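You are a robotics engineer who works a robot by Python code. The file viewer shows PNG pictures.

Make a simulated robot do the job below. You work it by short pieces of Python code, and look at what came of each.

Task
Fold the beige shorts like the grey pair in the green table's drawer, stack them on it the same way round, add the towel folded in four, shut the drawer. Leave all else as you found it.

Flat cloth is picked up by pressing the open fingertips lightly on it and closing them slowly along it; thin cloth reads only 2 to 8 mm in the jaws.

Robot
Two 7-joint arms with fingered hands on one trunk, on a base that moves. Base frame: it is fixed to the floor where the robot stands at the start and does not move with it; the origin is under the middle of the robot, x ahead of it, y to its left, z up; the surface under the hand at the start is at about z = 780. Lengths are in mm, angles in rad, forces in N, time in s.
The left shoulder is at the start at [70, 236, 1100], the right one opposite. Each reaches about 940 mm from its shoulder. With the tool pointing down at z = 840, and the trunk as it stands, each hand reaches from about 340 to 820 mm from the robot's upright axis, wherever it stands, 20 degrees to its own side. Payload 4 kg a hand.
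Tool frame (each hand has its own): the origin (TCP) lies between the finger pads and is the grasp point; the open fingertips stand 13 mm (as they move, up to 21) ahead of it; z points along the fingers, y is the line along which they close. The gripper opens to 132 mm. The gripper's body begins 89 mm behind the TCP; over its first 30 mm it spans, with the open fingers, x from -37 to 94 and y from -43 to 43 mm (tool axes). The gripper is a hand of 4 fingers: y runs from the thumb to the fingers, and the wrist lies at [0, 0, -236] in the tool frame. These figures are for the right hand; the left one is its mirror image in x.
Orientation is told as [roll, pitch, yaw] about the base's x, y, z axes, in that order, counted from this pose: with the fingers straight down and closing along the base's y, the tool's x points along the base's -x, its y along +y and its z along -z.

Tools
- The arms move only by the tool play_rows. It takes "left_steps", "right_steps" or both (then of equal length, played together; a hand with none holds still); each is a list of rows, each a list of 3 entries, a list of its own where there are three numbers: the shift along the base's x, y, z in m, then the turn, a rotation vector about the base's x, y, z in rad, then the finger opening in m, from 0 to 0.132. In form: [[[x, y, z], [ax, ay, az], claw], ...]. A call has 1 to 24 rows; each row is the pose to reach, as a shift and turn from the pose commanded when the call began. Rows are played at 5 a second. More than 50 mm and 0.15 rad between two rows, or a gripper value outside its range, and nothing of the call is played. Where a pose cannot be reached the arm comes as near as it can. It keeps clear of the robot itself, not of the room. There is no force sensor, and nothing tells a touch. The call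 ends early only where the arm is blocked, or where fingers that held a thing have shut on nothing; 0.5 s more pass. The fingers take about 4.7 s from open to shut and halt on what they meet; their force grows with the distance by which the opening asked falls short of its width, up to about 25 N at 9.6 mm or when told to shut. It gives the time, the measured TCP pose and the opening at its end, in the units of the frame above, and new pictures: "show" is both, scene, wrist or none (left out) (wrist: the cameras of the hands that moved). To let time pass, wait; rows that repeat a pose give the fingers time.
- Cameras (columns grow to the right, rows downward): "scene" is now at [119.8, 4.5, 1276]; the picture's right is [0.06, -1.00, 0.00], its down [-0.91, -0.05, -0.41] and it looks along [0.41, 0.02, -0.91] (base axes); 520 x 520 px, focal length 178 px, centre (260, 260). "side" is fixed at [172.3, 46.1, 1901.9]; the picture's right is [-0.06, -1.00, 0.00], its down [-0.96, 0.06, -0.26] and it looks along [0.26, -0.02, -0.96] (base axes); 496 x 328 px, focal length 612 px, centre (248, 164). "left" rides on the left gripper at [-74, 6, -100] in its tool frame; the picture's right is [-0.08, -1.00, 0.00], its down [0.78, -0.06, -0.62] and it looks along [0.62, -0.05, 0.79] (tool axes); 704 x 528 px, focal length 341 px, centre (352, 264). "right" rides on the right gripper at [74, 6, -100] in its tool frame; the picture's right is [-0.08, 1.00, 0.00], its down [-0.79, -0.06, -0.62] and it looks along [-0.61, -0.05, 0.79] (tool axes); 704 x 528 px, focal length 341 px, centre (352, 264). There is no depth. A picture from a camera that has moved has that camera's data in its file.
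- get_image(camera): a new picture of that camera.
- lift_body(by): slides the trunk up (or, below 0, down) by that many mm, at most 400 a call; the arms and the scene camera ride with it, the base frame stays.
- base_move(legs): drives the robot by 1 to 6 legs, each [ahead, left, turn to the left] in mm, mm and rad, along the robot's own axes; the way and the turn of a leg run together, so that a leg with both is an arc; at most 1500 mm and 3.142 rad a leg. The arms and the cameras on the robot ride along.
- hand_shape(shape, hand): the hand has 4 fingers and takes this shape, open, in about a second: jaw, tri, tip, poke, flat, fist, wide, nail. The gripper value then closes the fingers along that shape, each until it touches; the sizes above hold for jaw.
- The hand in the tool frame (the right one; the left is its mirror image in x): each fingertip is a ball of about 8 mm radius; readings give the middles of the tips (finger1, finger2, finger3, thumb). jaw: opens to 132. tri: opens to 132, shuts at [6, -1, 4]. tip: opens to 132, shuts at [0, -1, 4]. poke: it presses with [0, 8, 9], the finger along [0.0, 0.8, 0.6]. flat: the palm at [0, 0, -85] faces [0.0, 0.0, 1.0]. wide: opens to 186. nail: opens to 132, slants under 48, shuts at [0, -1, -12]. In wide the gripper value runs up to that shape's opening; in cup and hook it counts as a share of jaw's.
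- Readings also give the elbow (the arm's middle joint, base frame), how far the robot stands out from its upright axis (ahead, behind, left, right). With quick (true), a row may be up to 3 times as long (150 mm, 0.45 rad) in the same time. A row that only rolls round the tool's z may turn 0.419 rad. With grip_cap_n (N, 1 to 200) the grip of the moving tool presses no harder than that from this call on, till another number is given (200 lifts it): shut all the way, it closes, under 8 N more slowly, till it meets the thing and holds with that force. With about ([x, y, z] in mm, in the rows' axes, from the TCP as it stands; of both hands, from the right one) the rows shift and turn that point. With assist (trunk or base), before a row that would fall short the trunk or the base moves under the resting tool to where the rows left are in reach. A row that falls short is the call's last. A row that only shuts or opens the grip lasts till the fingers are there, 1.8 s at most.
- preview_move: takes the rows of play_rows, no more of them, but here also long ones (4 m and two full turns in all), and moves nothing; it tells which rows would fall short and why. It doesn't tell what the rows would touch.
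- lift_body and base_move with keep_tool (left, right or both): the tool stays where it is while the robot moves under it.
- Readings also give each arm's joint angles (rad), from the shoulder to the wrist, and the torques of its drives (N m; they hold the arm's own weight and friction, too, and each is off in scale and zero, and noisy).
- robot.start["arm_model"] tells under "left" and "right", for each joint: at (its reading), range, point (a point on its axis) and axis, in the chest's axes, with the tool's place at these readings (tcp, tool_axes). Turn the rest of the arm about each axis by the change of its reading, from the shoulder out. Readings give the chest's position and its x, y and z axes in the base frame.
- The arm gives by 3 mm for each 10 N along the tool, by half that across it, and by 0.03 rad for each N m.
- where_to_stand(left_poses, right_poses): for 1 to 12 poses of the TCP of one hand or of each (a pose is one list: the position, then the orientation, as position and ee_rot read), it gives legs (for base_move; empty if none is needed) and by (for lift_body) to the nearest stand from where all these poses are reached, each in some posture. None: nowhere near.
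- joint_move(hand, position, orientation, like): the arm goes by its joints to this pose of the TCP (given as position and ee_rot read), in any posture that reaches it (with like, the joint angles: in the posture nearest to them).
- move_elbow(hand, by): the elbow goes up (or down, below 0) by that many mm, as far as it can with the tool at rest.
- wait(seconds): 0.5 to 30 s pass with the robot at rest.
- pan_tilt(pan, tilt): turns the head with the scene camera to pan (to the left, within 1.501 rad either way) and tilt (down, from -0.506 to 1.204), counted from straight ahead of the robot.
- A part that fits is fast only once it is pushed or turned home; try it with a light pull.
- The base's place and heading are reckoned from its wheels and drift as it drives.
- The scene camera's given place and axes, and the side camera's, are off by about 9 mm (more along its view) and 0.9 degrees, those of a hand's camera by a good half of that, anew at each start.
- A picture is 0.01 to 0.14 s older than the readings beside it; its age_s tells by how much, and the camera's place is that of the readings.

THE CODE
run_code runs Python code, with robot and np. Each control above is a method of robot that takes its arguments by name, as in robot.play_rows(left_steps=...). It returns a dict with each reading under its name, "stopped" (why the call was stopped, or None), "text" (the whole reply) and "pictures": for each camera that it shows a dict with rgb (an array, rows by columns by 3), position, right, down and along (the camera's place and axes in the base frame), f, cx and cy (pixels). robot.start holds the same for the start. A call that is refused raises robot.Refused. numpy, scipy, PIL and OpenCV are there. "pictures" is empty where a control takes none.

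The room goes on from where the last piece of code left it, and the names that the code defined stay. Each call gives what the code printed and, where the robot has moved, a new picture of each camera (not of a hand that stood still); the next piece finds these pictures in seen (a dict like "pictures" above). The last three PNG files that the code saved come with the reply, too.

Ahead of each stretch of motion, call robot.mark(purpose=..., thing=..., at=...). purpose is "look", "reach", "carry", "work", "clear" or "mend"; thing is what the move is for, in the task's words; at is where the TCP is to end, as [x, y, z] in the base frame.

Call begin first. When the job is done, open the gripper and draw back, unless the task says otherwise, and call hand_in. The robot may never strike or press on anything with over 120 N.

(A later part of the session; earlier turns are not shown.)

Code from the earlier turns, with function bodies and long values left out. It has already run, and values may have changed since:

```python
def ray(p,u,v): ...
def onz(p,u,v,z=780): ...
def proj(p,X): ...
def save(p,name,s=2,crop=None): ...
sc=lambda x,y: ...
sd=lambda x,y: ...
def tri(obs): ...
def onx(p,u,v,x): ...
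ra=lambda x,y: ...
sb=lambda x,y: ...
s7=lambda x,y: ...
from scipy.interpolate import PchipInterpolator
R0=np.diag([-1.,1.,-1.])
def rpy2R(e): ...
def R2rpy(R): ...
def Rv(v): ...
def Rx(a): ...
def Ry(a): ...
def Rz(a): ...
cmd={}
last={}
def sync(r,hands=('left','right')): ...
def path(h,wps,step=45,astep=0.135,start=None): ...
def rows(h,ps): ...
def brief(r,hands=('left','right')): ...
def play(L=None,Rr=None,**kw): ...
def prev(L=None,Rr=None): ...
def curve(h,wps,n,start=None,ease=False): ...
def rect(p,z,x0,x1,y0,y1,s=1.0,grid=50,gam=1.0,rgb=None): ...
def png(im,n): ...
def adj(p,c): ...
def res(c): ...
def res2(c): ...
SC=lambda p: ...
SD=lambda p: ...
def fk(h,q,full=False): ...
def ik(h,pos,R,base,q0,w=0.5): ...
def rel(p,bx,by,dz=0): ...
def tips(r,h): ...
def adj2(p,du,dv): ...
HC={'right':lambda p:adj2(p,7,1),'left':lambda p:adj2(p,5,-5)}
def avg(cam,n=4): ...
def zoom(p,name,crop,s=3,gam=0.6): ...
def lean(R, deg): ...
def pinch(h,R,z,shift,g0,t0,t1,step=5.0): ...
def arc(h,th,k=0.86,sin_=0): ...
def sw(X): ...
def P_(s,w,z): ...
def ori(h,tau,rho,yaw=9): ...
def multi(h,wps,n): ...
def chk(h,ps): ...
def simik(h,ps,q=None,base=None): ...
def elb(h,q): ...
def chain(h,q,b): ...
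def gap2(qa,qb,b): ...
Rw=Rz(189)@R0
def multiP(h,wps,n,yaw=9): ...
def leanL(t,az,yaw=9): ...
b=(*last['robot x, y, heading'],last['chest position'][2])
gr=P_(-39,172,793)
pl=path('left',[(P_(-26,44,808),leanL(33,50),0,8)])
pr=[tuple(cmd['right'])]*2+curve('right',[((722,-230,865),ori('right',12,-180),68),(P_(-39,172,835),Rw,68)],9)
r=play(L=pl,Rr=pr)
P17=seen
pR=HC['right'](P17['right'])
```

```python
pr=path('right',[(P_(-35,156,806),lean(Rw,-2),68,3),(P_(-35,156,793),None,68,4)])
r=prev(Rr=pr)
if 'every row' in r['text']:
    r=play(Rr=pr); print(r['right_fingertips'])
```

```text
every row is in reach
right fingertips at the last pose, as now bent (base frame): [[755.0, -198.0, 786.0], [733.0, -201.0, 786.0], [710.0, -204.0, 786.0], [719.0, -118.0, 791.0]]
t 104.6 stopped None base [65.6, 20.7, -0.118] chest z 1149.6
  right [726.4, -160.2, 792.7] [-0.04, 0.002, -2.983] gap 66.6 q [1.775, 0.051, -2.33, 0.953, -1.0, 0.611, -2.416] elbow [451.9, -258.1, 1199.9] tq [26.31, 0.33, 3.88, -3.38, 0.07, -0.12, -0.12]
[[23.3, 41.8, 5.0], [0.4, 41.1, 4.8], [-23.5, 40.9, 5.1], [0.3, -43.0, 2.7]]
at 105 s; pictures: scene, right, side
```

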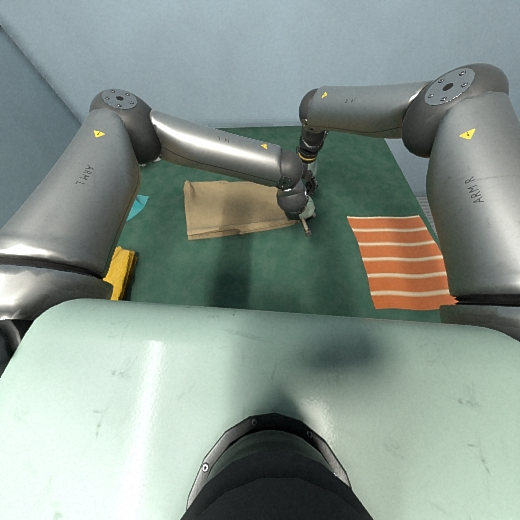

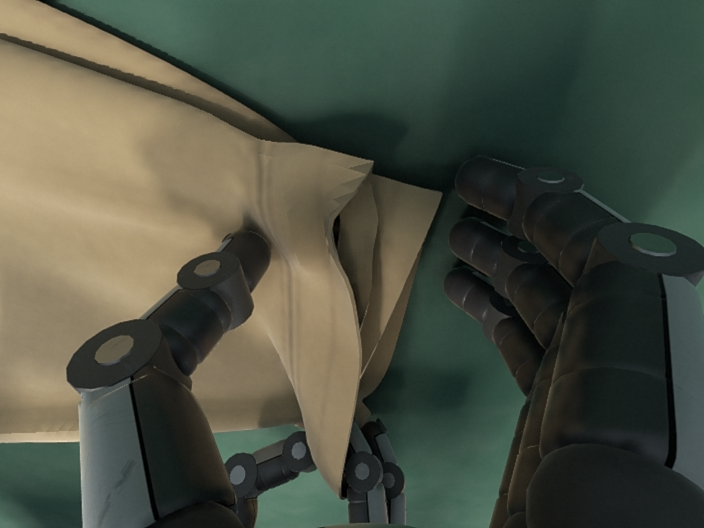

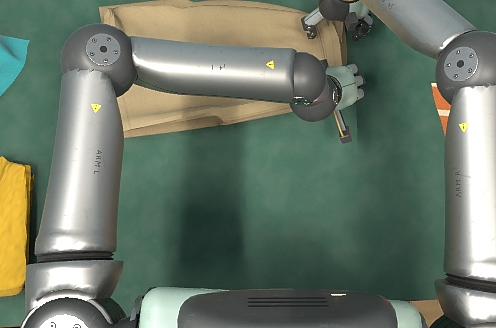

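```python
pr=path('right',[(P_(-35,152,788),None,68,2)])
r=play(Rr=pr); print(r['right_fingertips'])
```

```text
t 105.5 stopped None base [65.6, 20.7, -0.118] chest z 1149.7
  right [724.4, -160.9, 791.9] [-0.035, 0.005, -2.981] gap 67.5 q [1.778, 0.059, -2.325, 0.974, -0.997, 0.592, -2.409] elbow [452.1, -260.8, 1201.1] tq [20.19, 0.13, 2.54, -1.36, -0.55, 0.35, -0.08]
[[23.3, 41.8, 5.0], [0.4, 41.1, 4.8], [-23.5, 40.9, 5.1], [-0.2, -44.6, 3.8]]
at 105 s; pictures: scene, side
```

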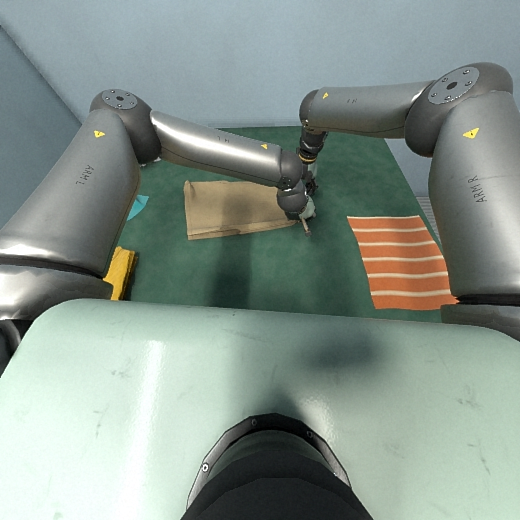

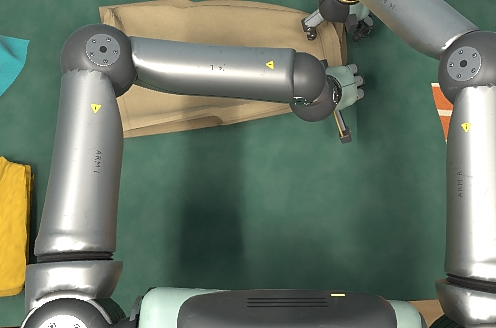

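```python
robot.mark(purpose="work",thing="beige shorts (waistband)",at=P_(-24,153,790).tolist())
pr=[]
gs=[63,58,53,48,43,38,33,28,23,18,13,0,0,0,0]; fs=[63,58,53,48,43,38,33,28,23,18,13,8,3,0,0]
for g,f in zip(gs,fs):
    d=68-f
    sft=-d/2 if d<=20 else -10+(d-20)*0.42
    pr.append((P_(-35+sft,153,788.5),lean(Rw,-2.3-2.7*(d/68)**1.3),g))
r=play(Rr=pr); print(r['right_fingertips'])
zoom(avg('right'),'a.png',(200,100,520,440),3,0.7)
```

```text
t 109.0 stopped None base [65.6, 20.6, -0.118] chest z 1149.6
  right [722.2, -152.9, 791.5] [-0.087, 0.003, -2.984] gap 8.1 q [1.77, 0.077, -2.304, 0.974, -0.979, 0.613, -2.409] elbow [451.0, -265.9, 1198.0] tq [22.45, -0.95, 4.66, -1.38, 0.84, 0.25, -0.07]
[[23.4, 5.1, 2.4], [0.3, 14.3, 5.1], [-23.3, 4.2, 2.2], [-0.5, -3.1, -1.2]]
at 109 s; pictures: scene, right, left, side, a.png
```

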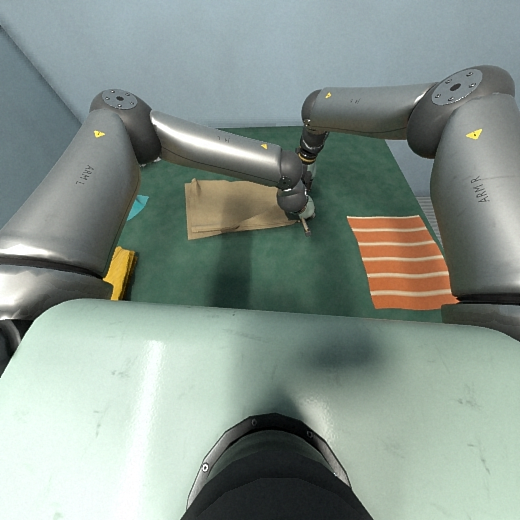

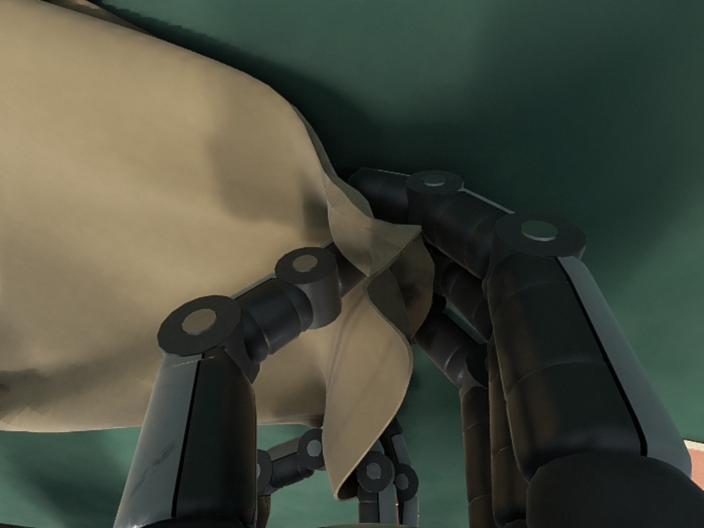

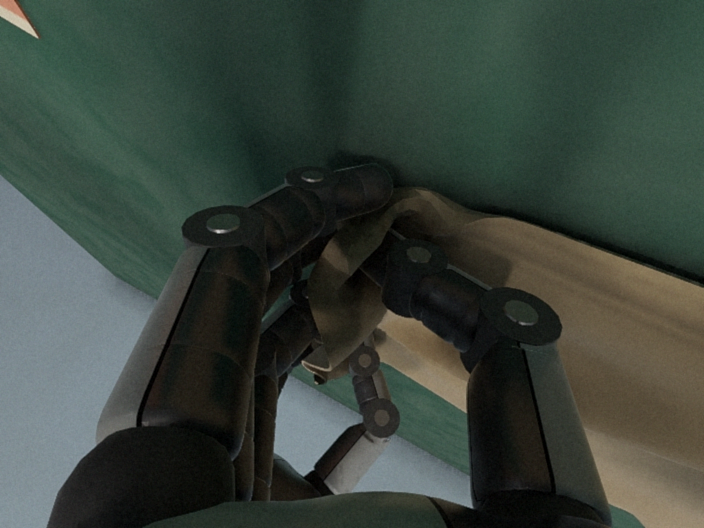

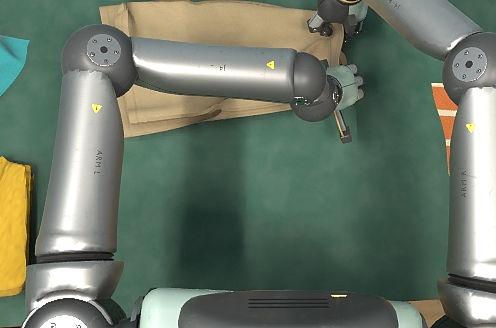

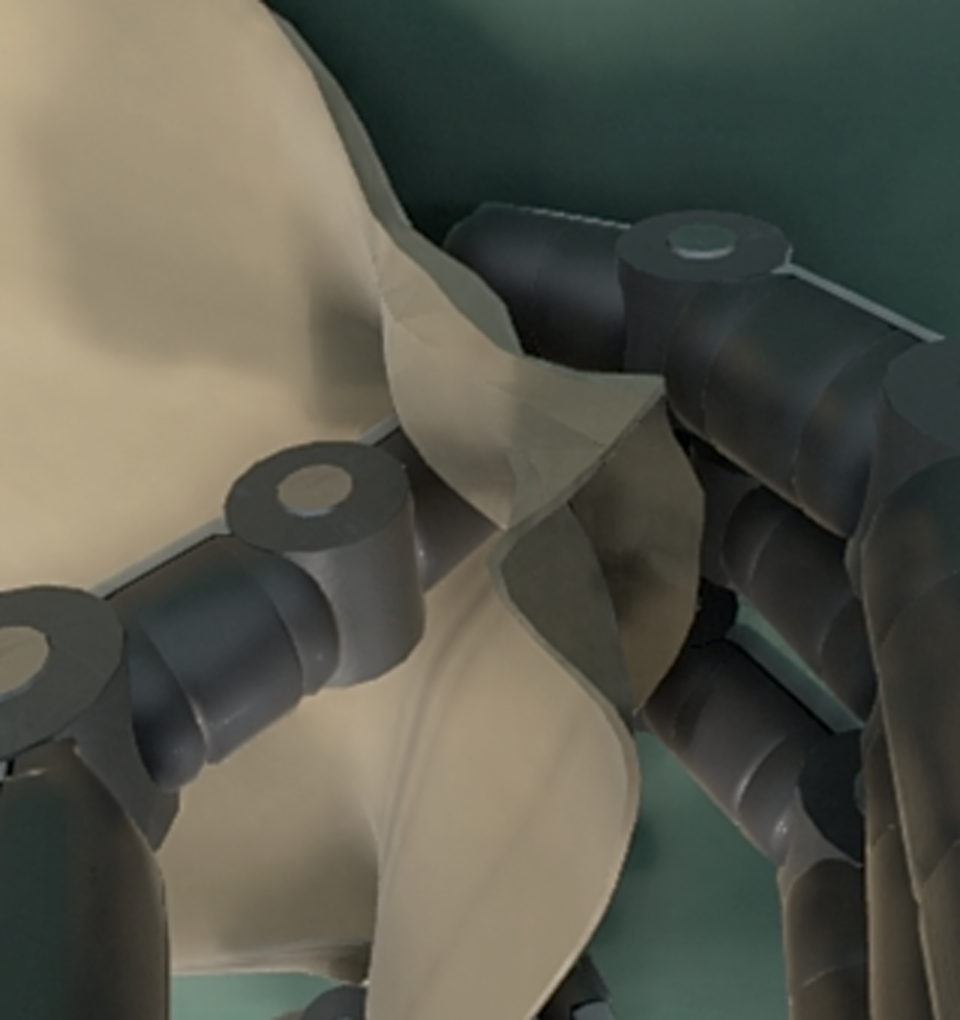

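```python
def two(M,psi,sp,tl,azl,tr,pitch=0):
    d=np.array([np.cos(np.radians(psi)),np.sin(np.radians(psi)),0]); M=np.array(M,float)
    RL_=Rz(psi)@Rx(pitch)@Rv(np.radians(tl)*np.array([-np.sin(np.radians(azl)),-np.cos(np.radians(azl)),0]))@Rz(180)@R0
    RR_=Rz(psi)@Rx(pitch)@Ry(tr)@Rz(180)@R0
    return (M-d*sp/2,RL_,0),(M+d*sp/2,RR_,0)
def twopath(wps,n,ts=None):
    A=np.array(wps,float); f=PchipInterpolator(np.linspace(0,1,len(A)) if ts is None else ts,A)
    o=[two(f(t)[:3],*f(t)[3:]) for t in np.linspace(0,1,n+1)[1:]]
    return [x[0] for x in o],[x[1] for x in o]
M0=(cmd['left'][0]+cmd['right'][0])/2; print(M0)
wp=[(*M0,8,110,33,50,0,0),(650,-150,860,0,114,31,48,0,0),(620,-125,940,-20,118,27,42,0,0),(570,-85,1070,-50,122,18,25,3,0),(535,-55,1190,-80,124,11,5,6,0),(525,-40,1275,-97,124,9,0,7,0)]
pl,pr=twopath(wp,25)
chk('left',pl);chk('right',pr)
b=(*last['robot x, y, heading'],last['chest position'][2])
oa=simik('left',pl);ob=simik('right',pr)
print([round(gap2(a[0],c[0],b)) for a,c in zip(oa,ob)],[round(a[1]) for a in oa],[round(a[1]) for a in ob],oa[-1][0],ob[-1][0])
r=prev(L=pl[1:],Rr=pr[1:])
```

```text
[ 667.2 -160.4  798.2]
left 25 max step 32.2 0.117
right 25 max step 31.7 0.115
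[50, 51, 52, 52, 53, 53, 54, 55, 55, 56, 56, 57, 57, 58, 58, 58, 58, 58, 58, 58, 51, 39, 26, 12, 2] [0, 0, 0, 0, 0, 0, 0, 0, 0, 0, 0, 0, 0, 0, 0, 0, 0, 0, 0, 0, 0, 0, 0, 0, 0] [0, 0, 0, 0, 0, 0, 0, 0, 0, 0, 0, 0, 0, 0, 0, 0, 0, 0, 0, 0, 0, 0, 0, 0, 0] [ 2.8  0.1 -2.3  1.3 -1.4  1.4 -0.6] [ 2.9  0.  -2.4  1.3 -1.4  1.5 -0.7]
every row is in reach
left fingertips at the last pose, as now bent (base frame): [[535.0, 47.0, 1268.0], [518.0, 25.0, 1267.0], [529.0, 2.0, 1275.0], [537.0, 24.0, 1274.0]]
right fingertips at the last pose, as now bent (base frame): [[510.0, -123.0, 1270.0], [503.0, -98.0, 1270.0], [517.0, -77.0, 1275.0], [521.0, -101.0, 1276.0]]
at 109 s; pictures: scene, side
```

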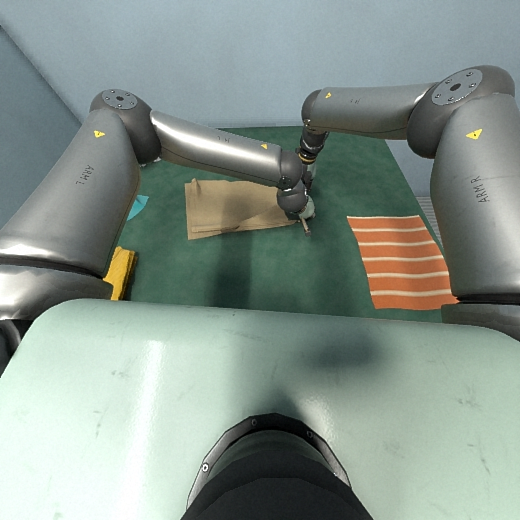

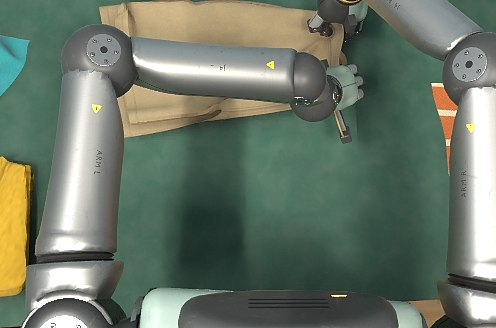

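```python
robot.mark(purpose="carry",thing="beige shorts",at=pr[-1][0].tolist())
PL,PR=pl,pr
r=play(L=PL[:7],Rr=PR[:7]); print(r['left_fingertips'],r['right_fingertips'])
zoom(avg('scene'),'a.png',(170,120,370,260),5.5,0.7)
```

```text
t 110.9 stopped None base [65.6, 20.7, -0.118] chest z 1151.0
  left [583.2, -132.4, 887.8] [0.4, 0.356, 3.099] gap 0.3 q [1.812, 0.269, -1.806, 1.899, -0.972, -0.229, 1.616] elbow [504.8, 268.0, 1225.9] tq [19.39, -0.59, 8.63, 1.29, 0.7, 0.62, -0.07]
  right [696.6, -146.8, 887.9] [-0.002, 0.0, 3.032] gap 1.8 q [1.934, 0.126, -2.15, 1.148, -1.223, 0.539, -2.14] elbow [435.1, -278.9, 1259.1] tq [26.57, 2.1, 4.49, -4.84, 0.2, -1.09, -0.08]
[[-22.6, -3.3, 0.9], [0.3, 14.6, 7.0], [22.8, 0.2, 3.0], [-0.5, -4.5, -0.6]] [[23.5, 1.1, 1.3], [-0.1, 14.8, 5.9], [-23.0, 2.1, 1.8], [0.0, -3.7, 0.0]]
at 111 s; pictures: scene, right, left, side, a.png
```

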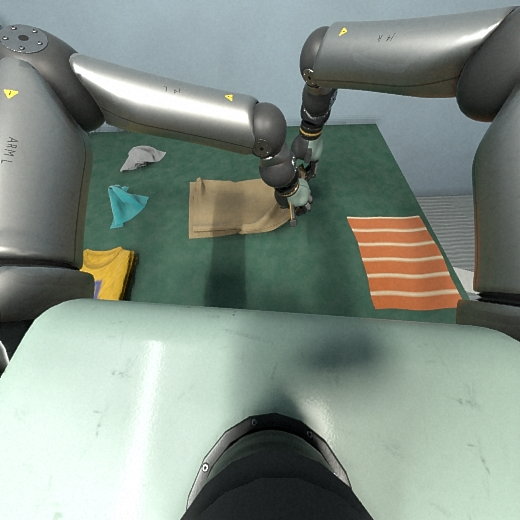

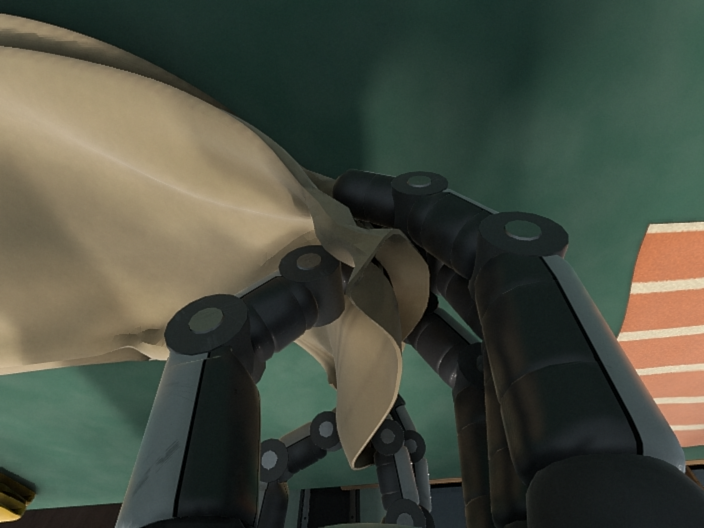

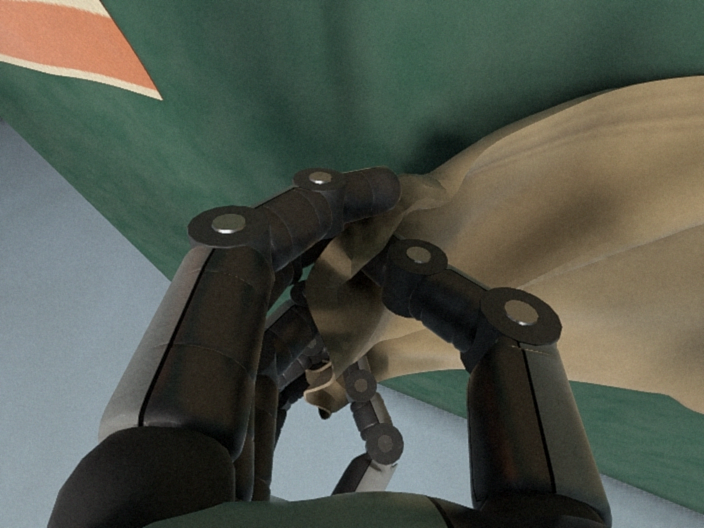

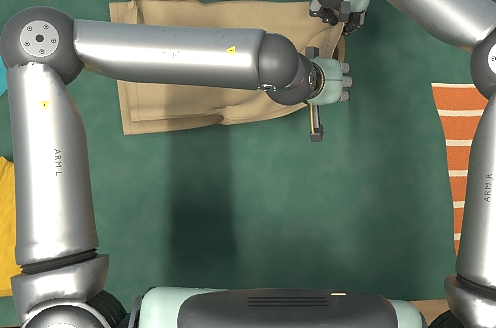

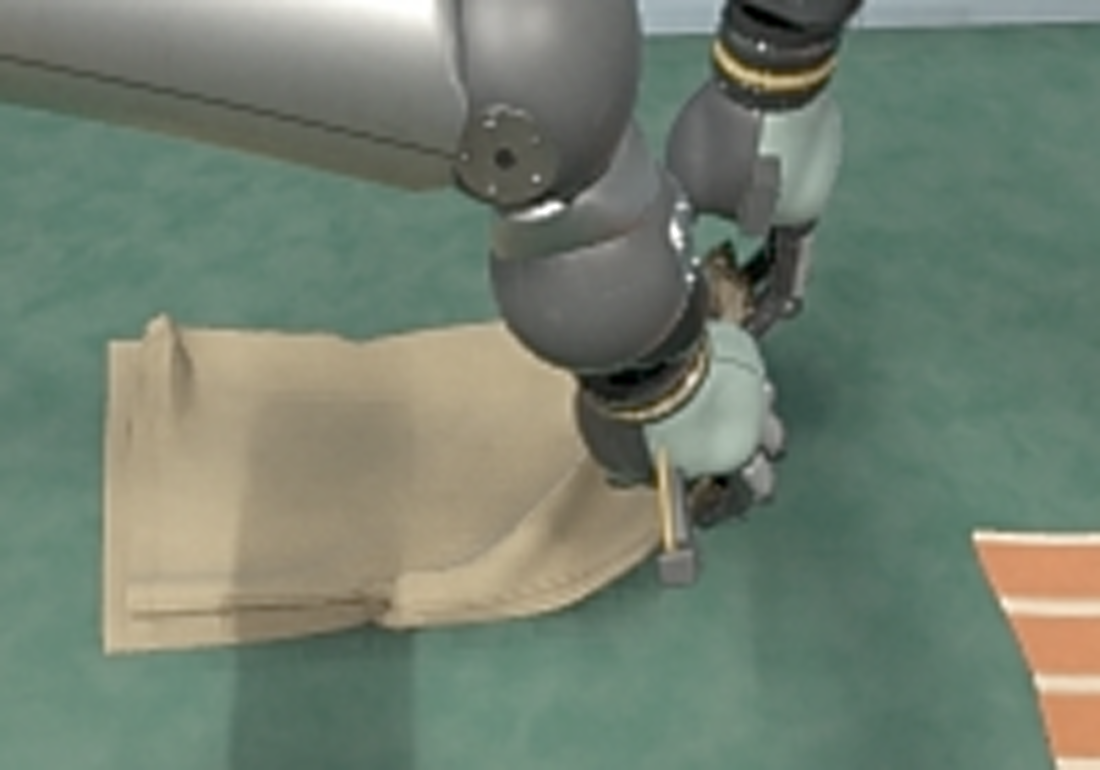

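```python
wp2=[(*M0,8,110,33,50,0,0),(650,-150,860,0,114,31,48,0,0),(620,-125,940,-20,118,27,42,0,0),(570,-85,1070,-50,122,20,25,5,0),(535,-55,1190,-80,124,15,5,10,0),(520,-40,1268,-97,124,14,0,12,0)]
PL,PR=twopath(wp2,25)
chk('left',PL[7:]);chk('right',PR[7:])
r=prev(L=PL[7:],Rr=PR[7:])
if 'every row' in r['text']:
    r=play(L=PL[7:],Rr=PR[7:]); print(r['left_fingertips'],r['right_fingertips'])
    zoom(avg('scene'),'a.png',(170,30,370,260),4.5,0.7)
```

```text
left 18 max step 32.2 0.115
right 18 max step 31.7 0.116
every row is in reach
left fingertips at the last pose, as now bent (base frame): [[533.0, 46.0, 1261.0], [513.0, 25.0, 1260.0], [524.0, 2.0, 1270.0], [532.0, 24.0, 1267.0]]
right fingertips at the last pose, as now bent (base frame): [[509.0, -123.0, 1261.0], [498.0, -98.0, 1262.0], [514.0, -78.0, 1270.0], [516.0, -101.0, 1268.0]]
t 115.2 stopped None base [65.6, 20.7, -0.118] chest z 1149.5
  left [526.5, 22.8, 1267.1] [0.007, 0.246, 1.438] gap 0.0 q [2.798, 0.255, -2.155, 1.461, -1.292, 1.293, -0.417] elbow [304.1, 292.1, 1467.1] tq [13.86, 2.18, 0.12, -6.14, -0.78, -0.94, -0.11]
  right [513.7, -97.8, 1267.3] [0.0, -0.206, 1.45] gap 0.0 q [2.826, 0.216, -2.21, 1.449, -1.307, 1.312, -0.456] elbow [226.0, -285.9, 1472.0] tq [14.6, 4.5, 0.34, -6.02, -0.83, -0.68, -0.05]
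[[-22.7, -3.8, 1.1], [0.8, 15.4, 8.0], [22.8, 0.2, 3.0], [-0.1, -4.5, -0.2]] [[23.4, -2.2, 1.0], [0.2, 14.9, 7.4], [-22.8, 3.5, 4.0], [0.0, -2.0, 0.3]]
at 115 s; pictures: scene, right, left, side, a.png
```

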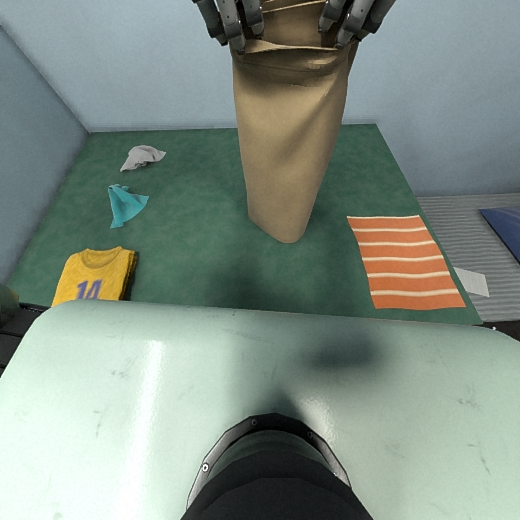

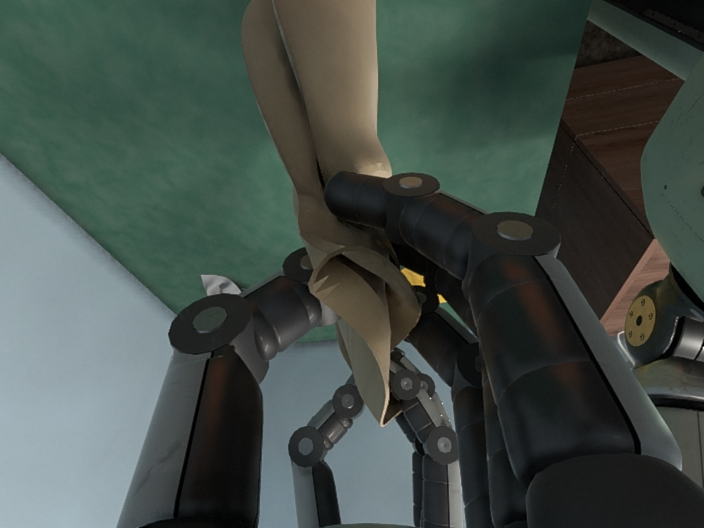

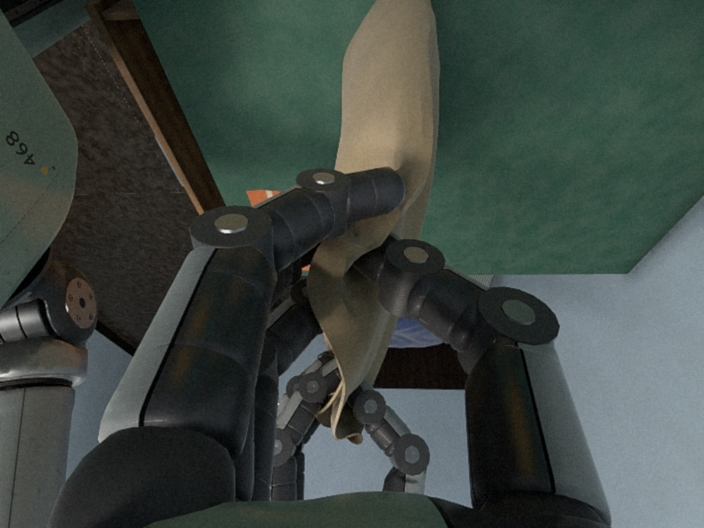

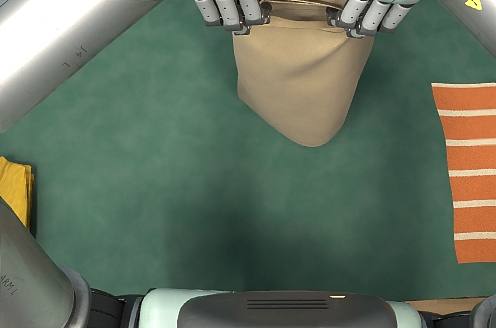

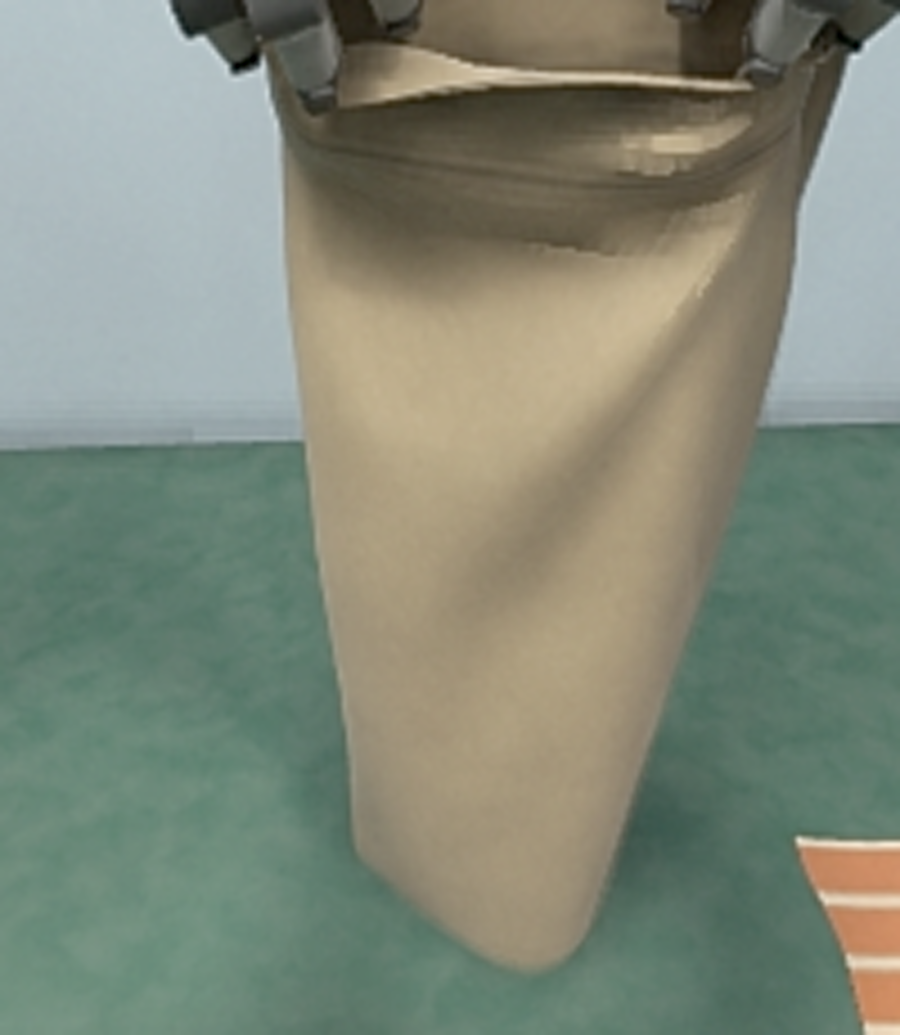

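```python
robot.mark(purpose="carry",thing="beige shorts",at=[330,-80,1267])
r=robot.base_move(legs=[[-190,-105,0.118]]); sync(r); brief(r); print(r['left_fingertips'],r['right_fingertips'])
zoom(avg('scene'),'a.png',(170,30,370,260),4.5,0.7)
```

```text
t 117.7 stopped None base [-128.7, -70.8, -0.005] chest z 1149.6
  left [325.1, -16.9, 1267.6] [0.011, 0.248, 1.557] gap 0.0 q [2.798, 0.253, -2.157, 1.457, -1.292, 1.299, -0.419] elbow [73.2, 224.9, 1467.0] tq [13.15, 2.11, 0.39, -6.24, -0.66, -0.86, -0.13]
  right [326.6, -138.3, 1267.6] [-0.002, -0.208, 1.566] gap 0.0 q [2.826, 0.216, -2.21, 1.449, -1.307, 1.312, -0.456] elbow [64.0, -358.0, 1472.0] tq [14.34, 4.03, 0.27, -6.25, -0.66, -0.56, -0.08]
[[-22.7, -3.8, 1.1], [0.8, 15.4, 8.0], [22.8, 0.2, 3.0], [-0.1, -4.5, -0.2]] [[23.4, -2.2, 1.0], [0.2, 14.9, 7.4], [-22.8, 3.5, 4.0], [0.0, -2.0, 0.3]]
at 118 s; pictures: scene, right, left, side, a.png
```

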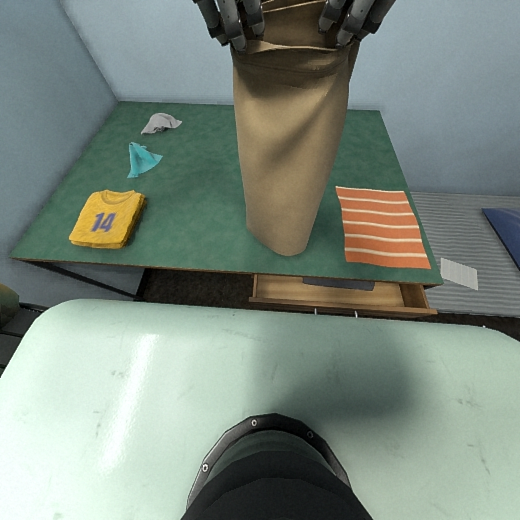

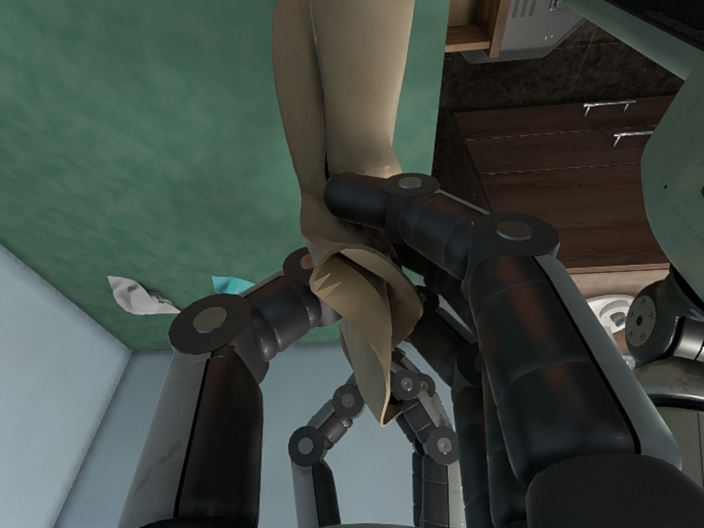

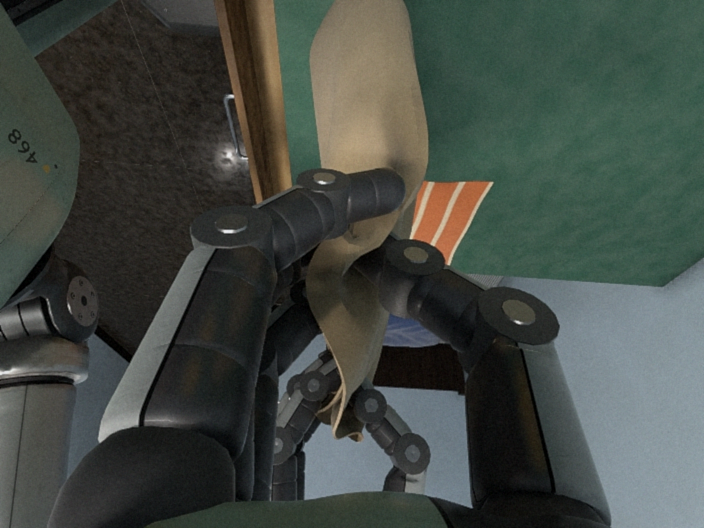

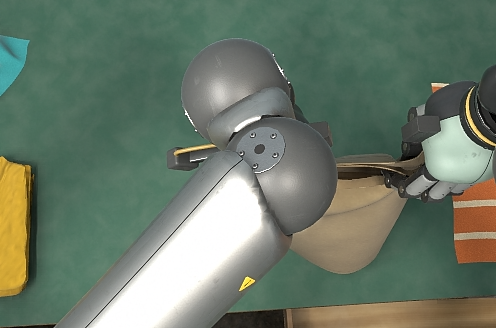

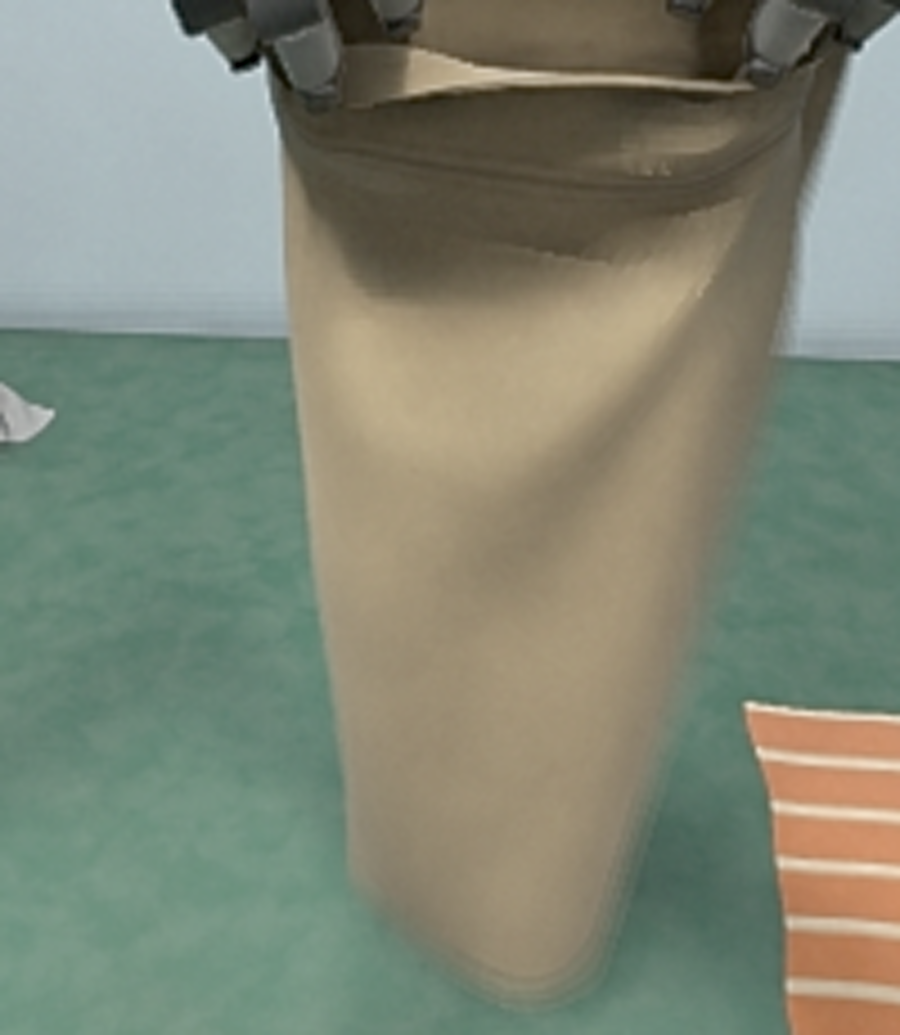

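```python
M0=(cmd['left'][0]+cmd['right'][0])/2
wp=[(*M0,-89.5,121.5,14,0,12,0),(440,-78,1263,-90,124,14,0,12,13),(515,-78,1240,-90,126,14,0,12,24),(470,-78,1190,-90,126,14,0,12,24),(370,-78,1115,-90,126,13,0,12,18),(262,-78,1040,-90,126,12,0,12,8)]
PL,PR=twopath(wp,24,ts=[0,0.2,0.4,0.58,0.78,1])
chk('left',PL);chk('right',PR)
r=prev(L=PL,Rr=PR)
if 'every row' in r['text']:
    robot.mark(purpose="carry",thing="beige shorts",at=PR[-1][0].tolist())
    r=play(L=PL,Rr=PR); print(r['left_fingertips'],r['right_fingertips'])
    zoom(avg('scene'),'a.png',(170,110,370,300),5,0.7)
```

```text
left 24 max step 28.1 0.065
right 24 max step 28.1 0.053
every row is in reach
left fingertips at the last pose, as now bent (base frame): [[266.0, 8.0, 1035.0], [247.0, -16.0, 1030.0], [261.0, -38.0, 1042.0], [265.0, -15.0, 1041.0]]
right fingertips at the last pose, as now bent (base frame): [[265.0, -163.0, 1034.0], [248.0, -139.0, 1031.0], [259.0, -117.0, 1040.0], [263.0, -141.0, 1040.0]]
t 127.1 stopped None base [-128.6, -70.8, -0.005] chest z 1149.8
  left [260.8, -16.9, 1040.7] [-0.148, 0.208, 1.533] gap 0.0 q [2.513, 0.579, -1.913, 2.314, -0.96, 0.513, 0.276] elbow [131.1, 328.1, 1391.9] tq [12.74, -1.13, 3.17, -3.66, -1.93, 0.37, -0.11]
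  right [262.0, -138.6, 1039.3] [-0.146, -0.21, 1.608] gap 0.0 q [2.496, 0.611, -1.904, 2.321, -0.99, 0.511, 0.241] elbow [128.2, -483.0, 1384.9] tq [13.36, -0.31, 3.5, -3.52, -1.75, 0.22, -0.07]
[[-22.8, -4.8, 1.1], [0.8, 15.4, 8.0], [22.8, 0.2, 3.0], [-0.1, -4.5, -0.2]] [[22.3, -3.7, 0.4], [0.2, 14.9, 7.4], [-22.8, 3.5, 4.0], [-0.5, -1.6, 0.1]]
at 127 s; pictures: scene, right, left, side, a.png
```

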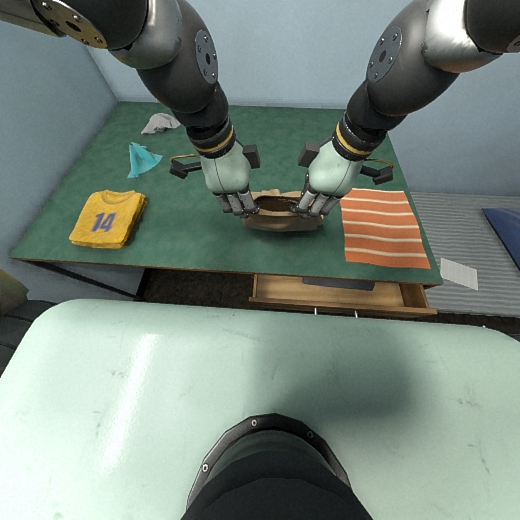

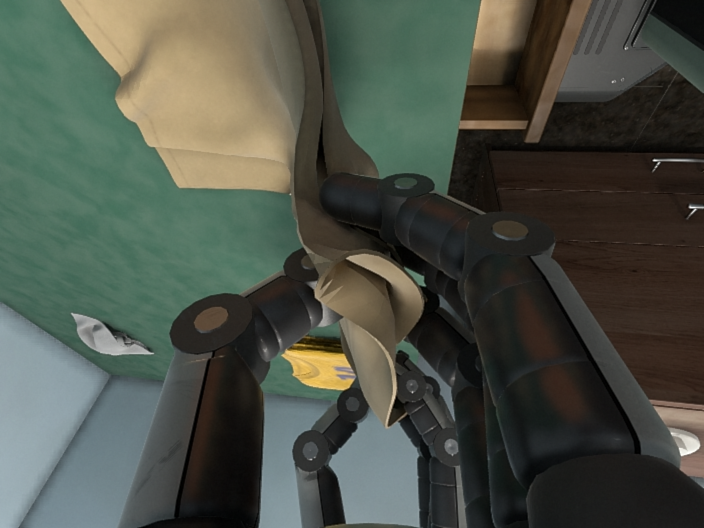

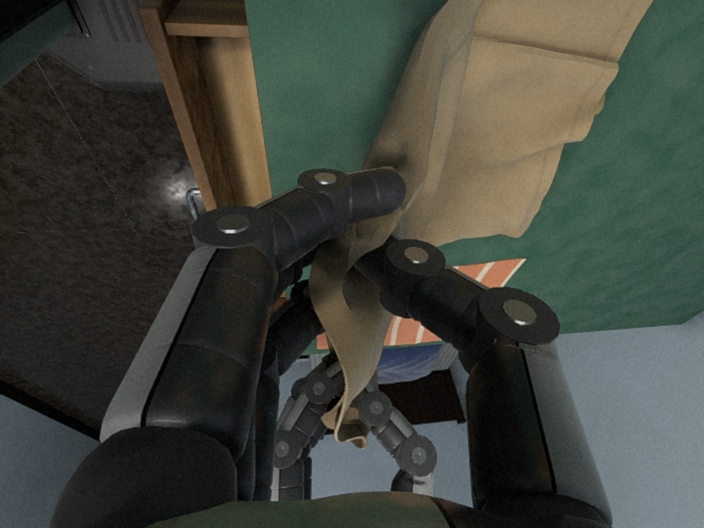

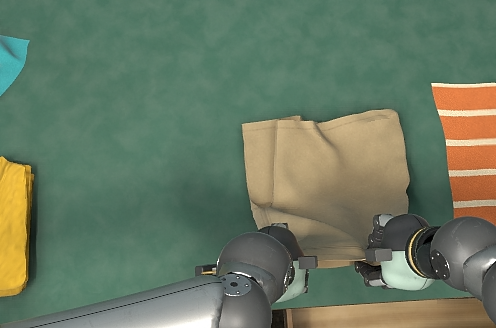

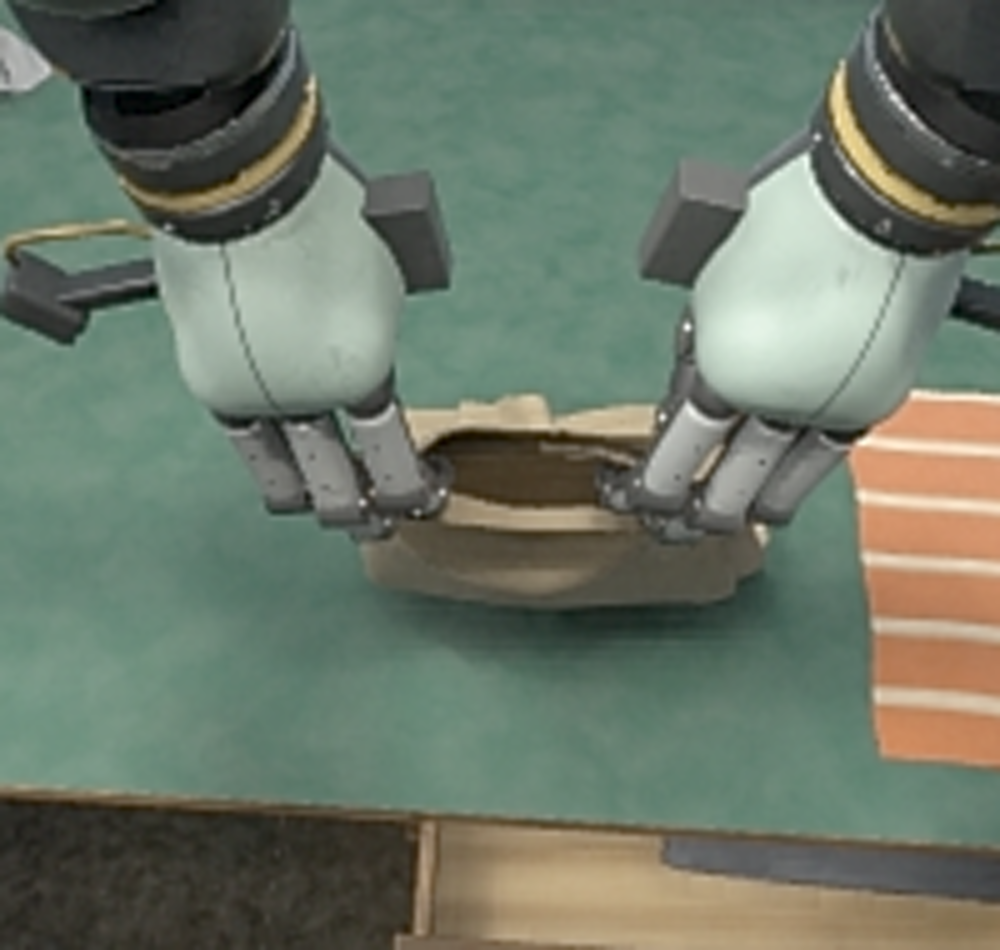

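```python
P18={k:avg(k) for k in ('side','left','right')}
png(rect(SD(P18['side']),788,230,620,-330,100,2.6),'a.png')
zoom(P18['left'],'b.png',(380,0,680,270),3.6,0.7)
zoom(P18['right'],'c.png',(40,0,400,240),3.2,0.7)
```

```text
at 128 s; pictures: a.png, b.png, c.png
```

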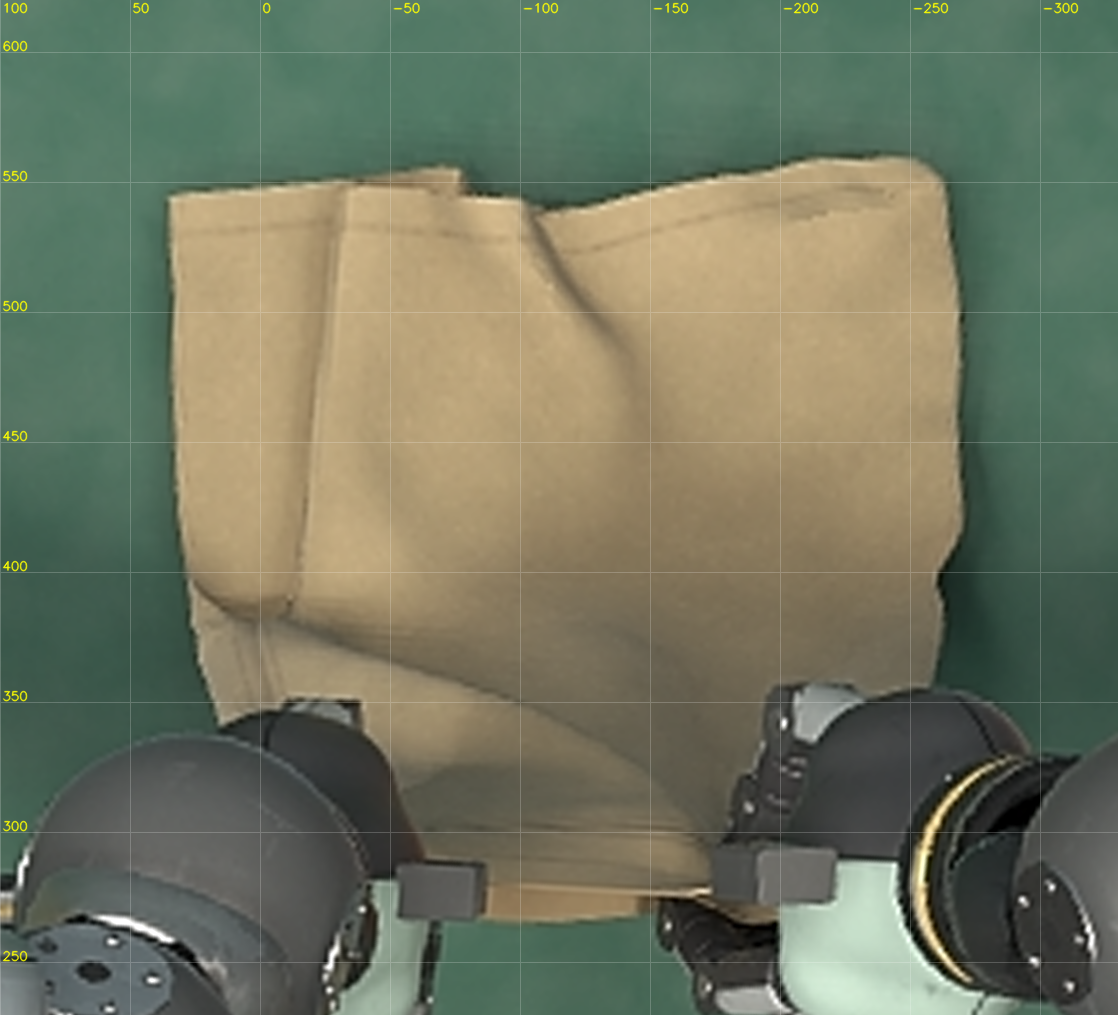

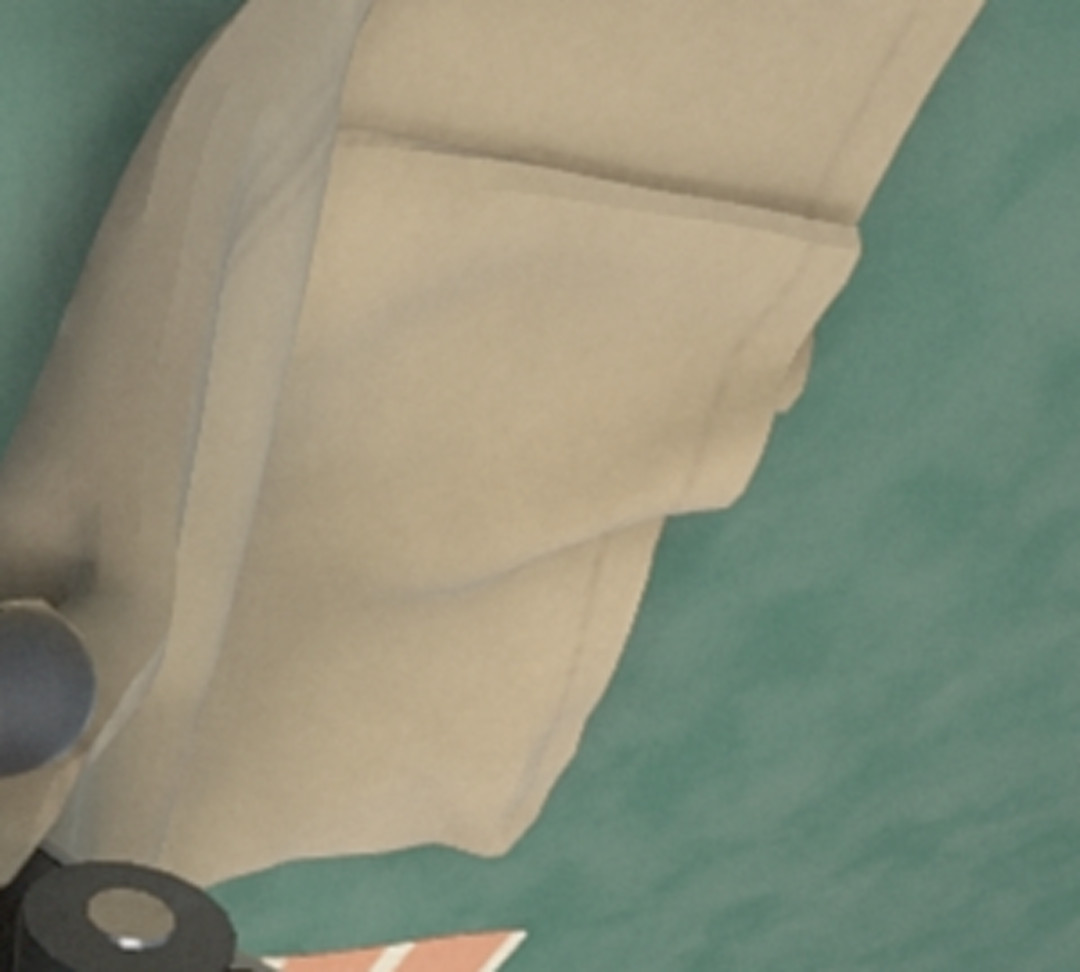

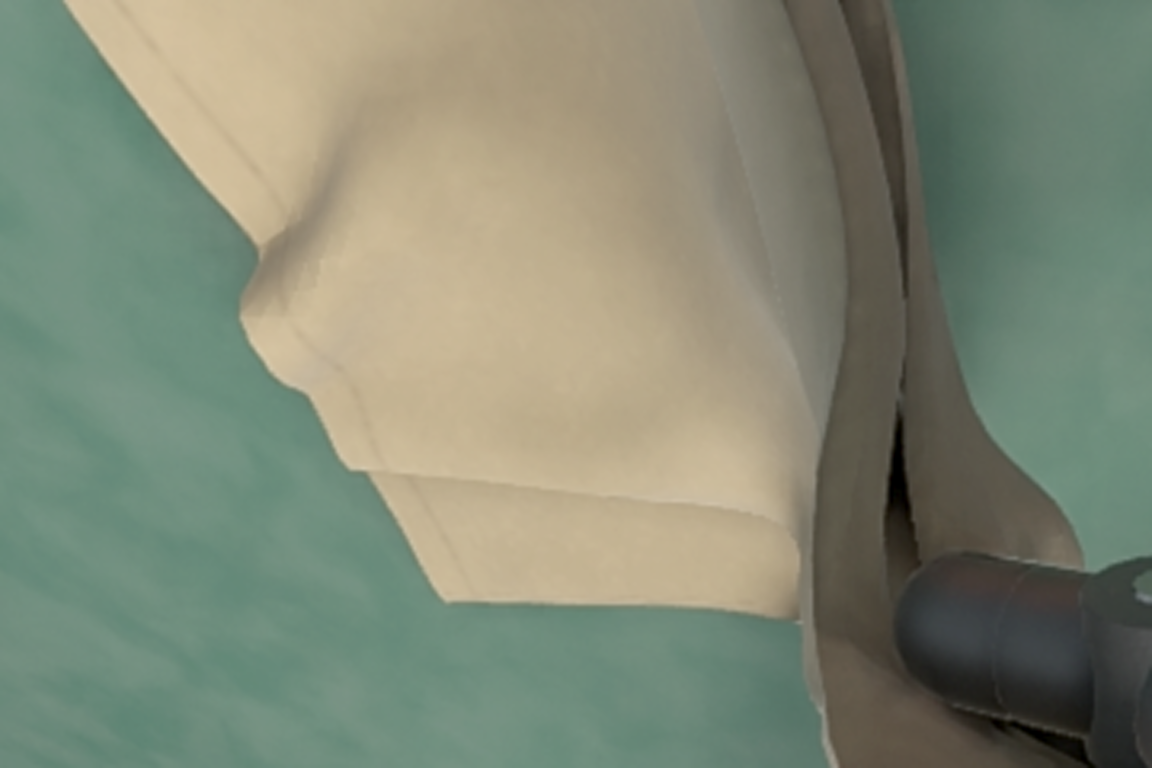

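```python
robot.mark(purpose="carry",thing="beige shorts",at=[155,-78,1040])
r=robot.base_move(legs=[[-105,0,0]]); sync(r); brief(r)
P19={k:avg(k) for k in ('side','left','right')}
png(rect(SD(P19['side']),788,180,570,-330,100,2.6),'a.png')
zoom(P19['left'],'b.png',(380,0,680,270),3.6,0.7)
zoom(P19['right'],'c.png',(40,0,400,240),3.2,0.7)
```

```text
t 129.3 stopped None base [-233.3, -69.2, -0.002] chest z 1149.9
  left [157.4, -16.1, 1040.4] [-0.142, 0.211, 1.534] gap 0.0 q [2.51, 0.581, -1.915, 2.311, -0.96, 0.517, 0.271] elbow [28.0, 330.0, 1391.1] tq [13.25, -1.3, 2.83, -3.84, -1.97, 0.37, -0.14]
  right [158.9, -137.9, 1039.3] [-0.145, -0.21, 1.608] gap 0.0 q [2.496, 0.613, -1.904, 2.32, -0.99, 0.513, 0.237] elbow [24.9, -482.2, 1383.8] tq [13.56, -0.87, 3.41, -3.44, -1.73, 0.05, -0.06]
at 129 s; pictures: scene, right, left, side, a.png, b.png, c.png
```

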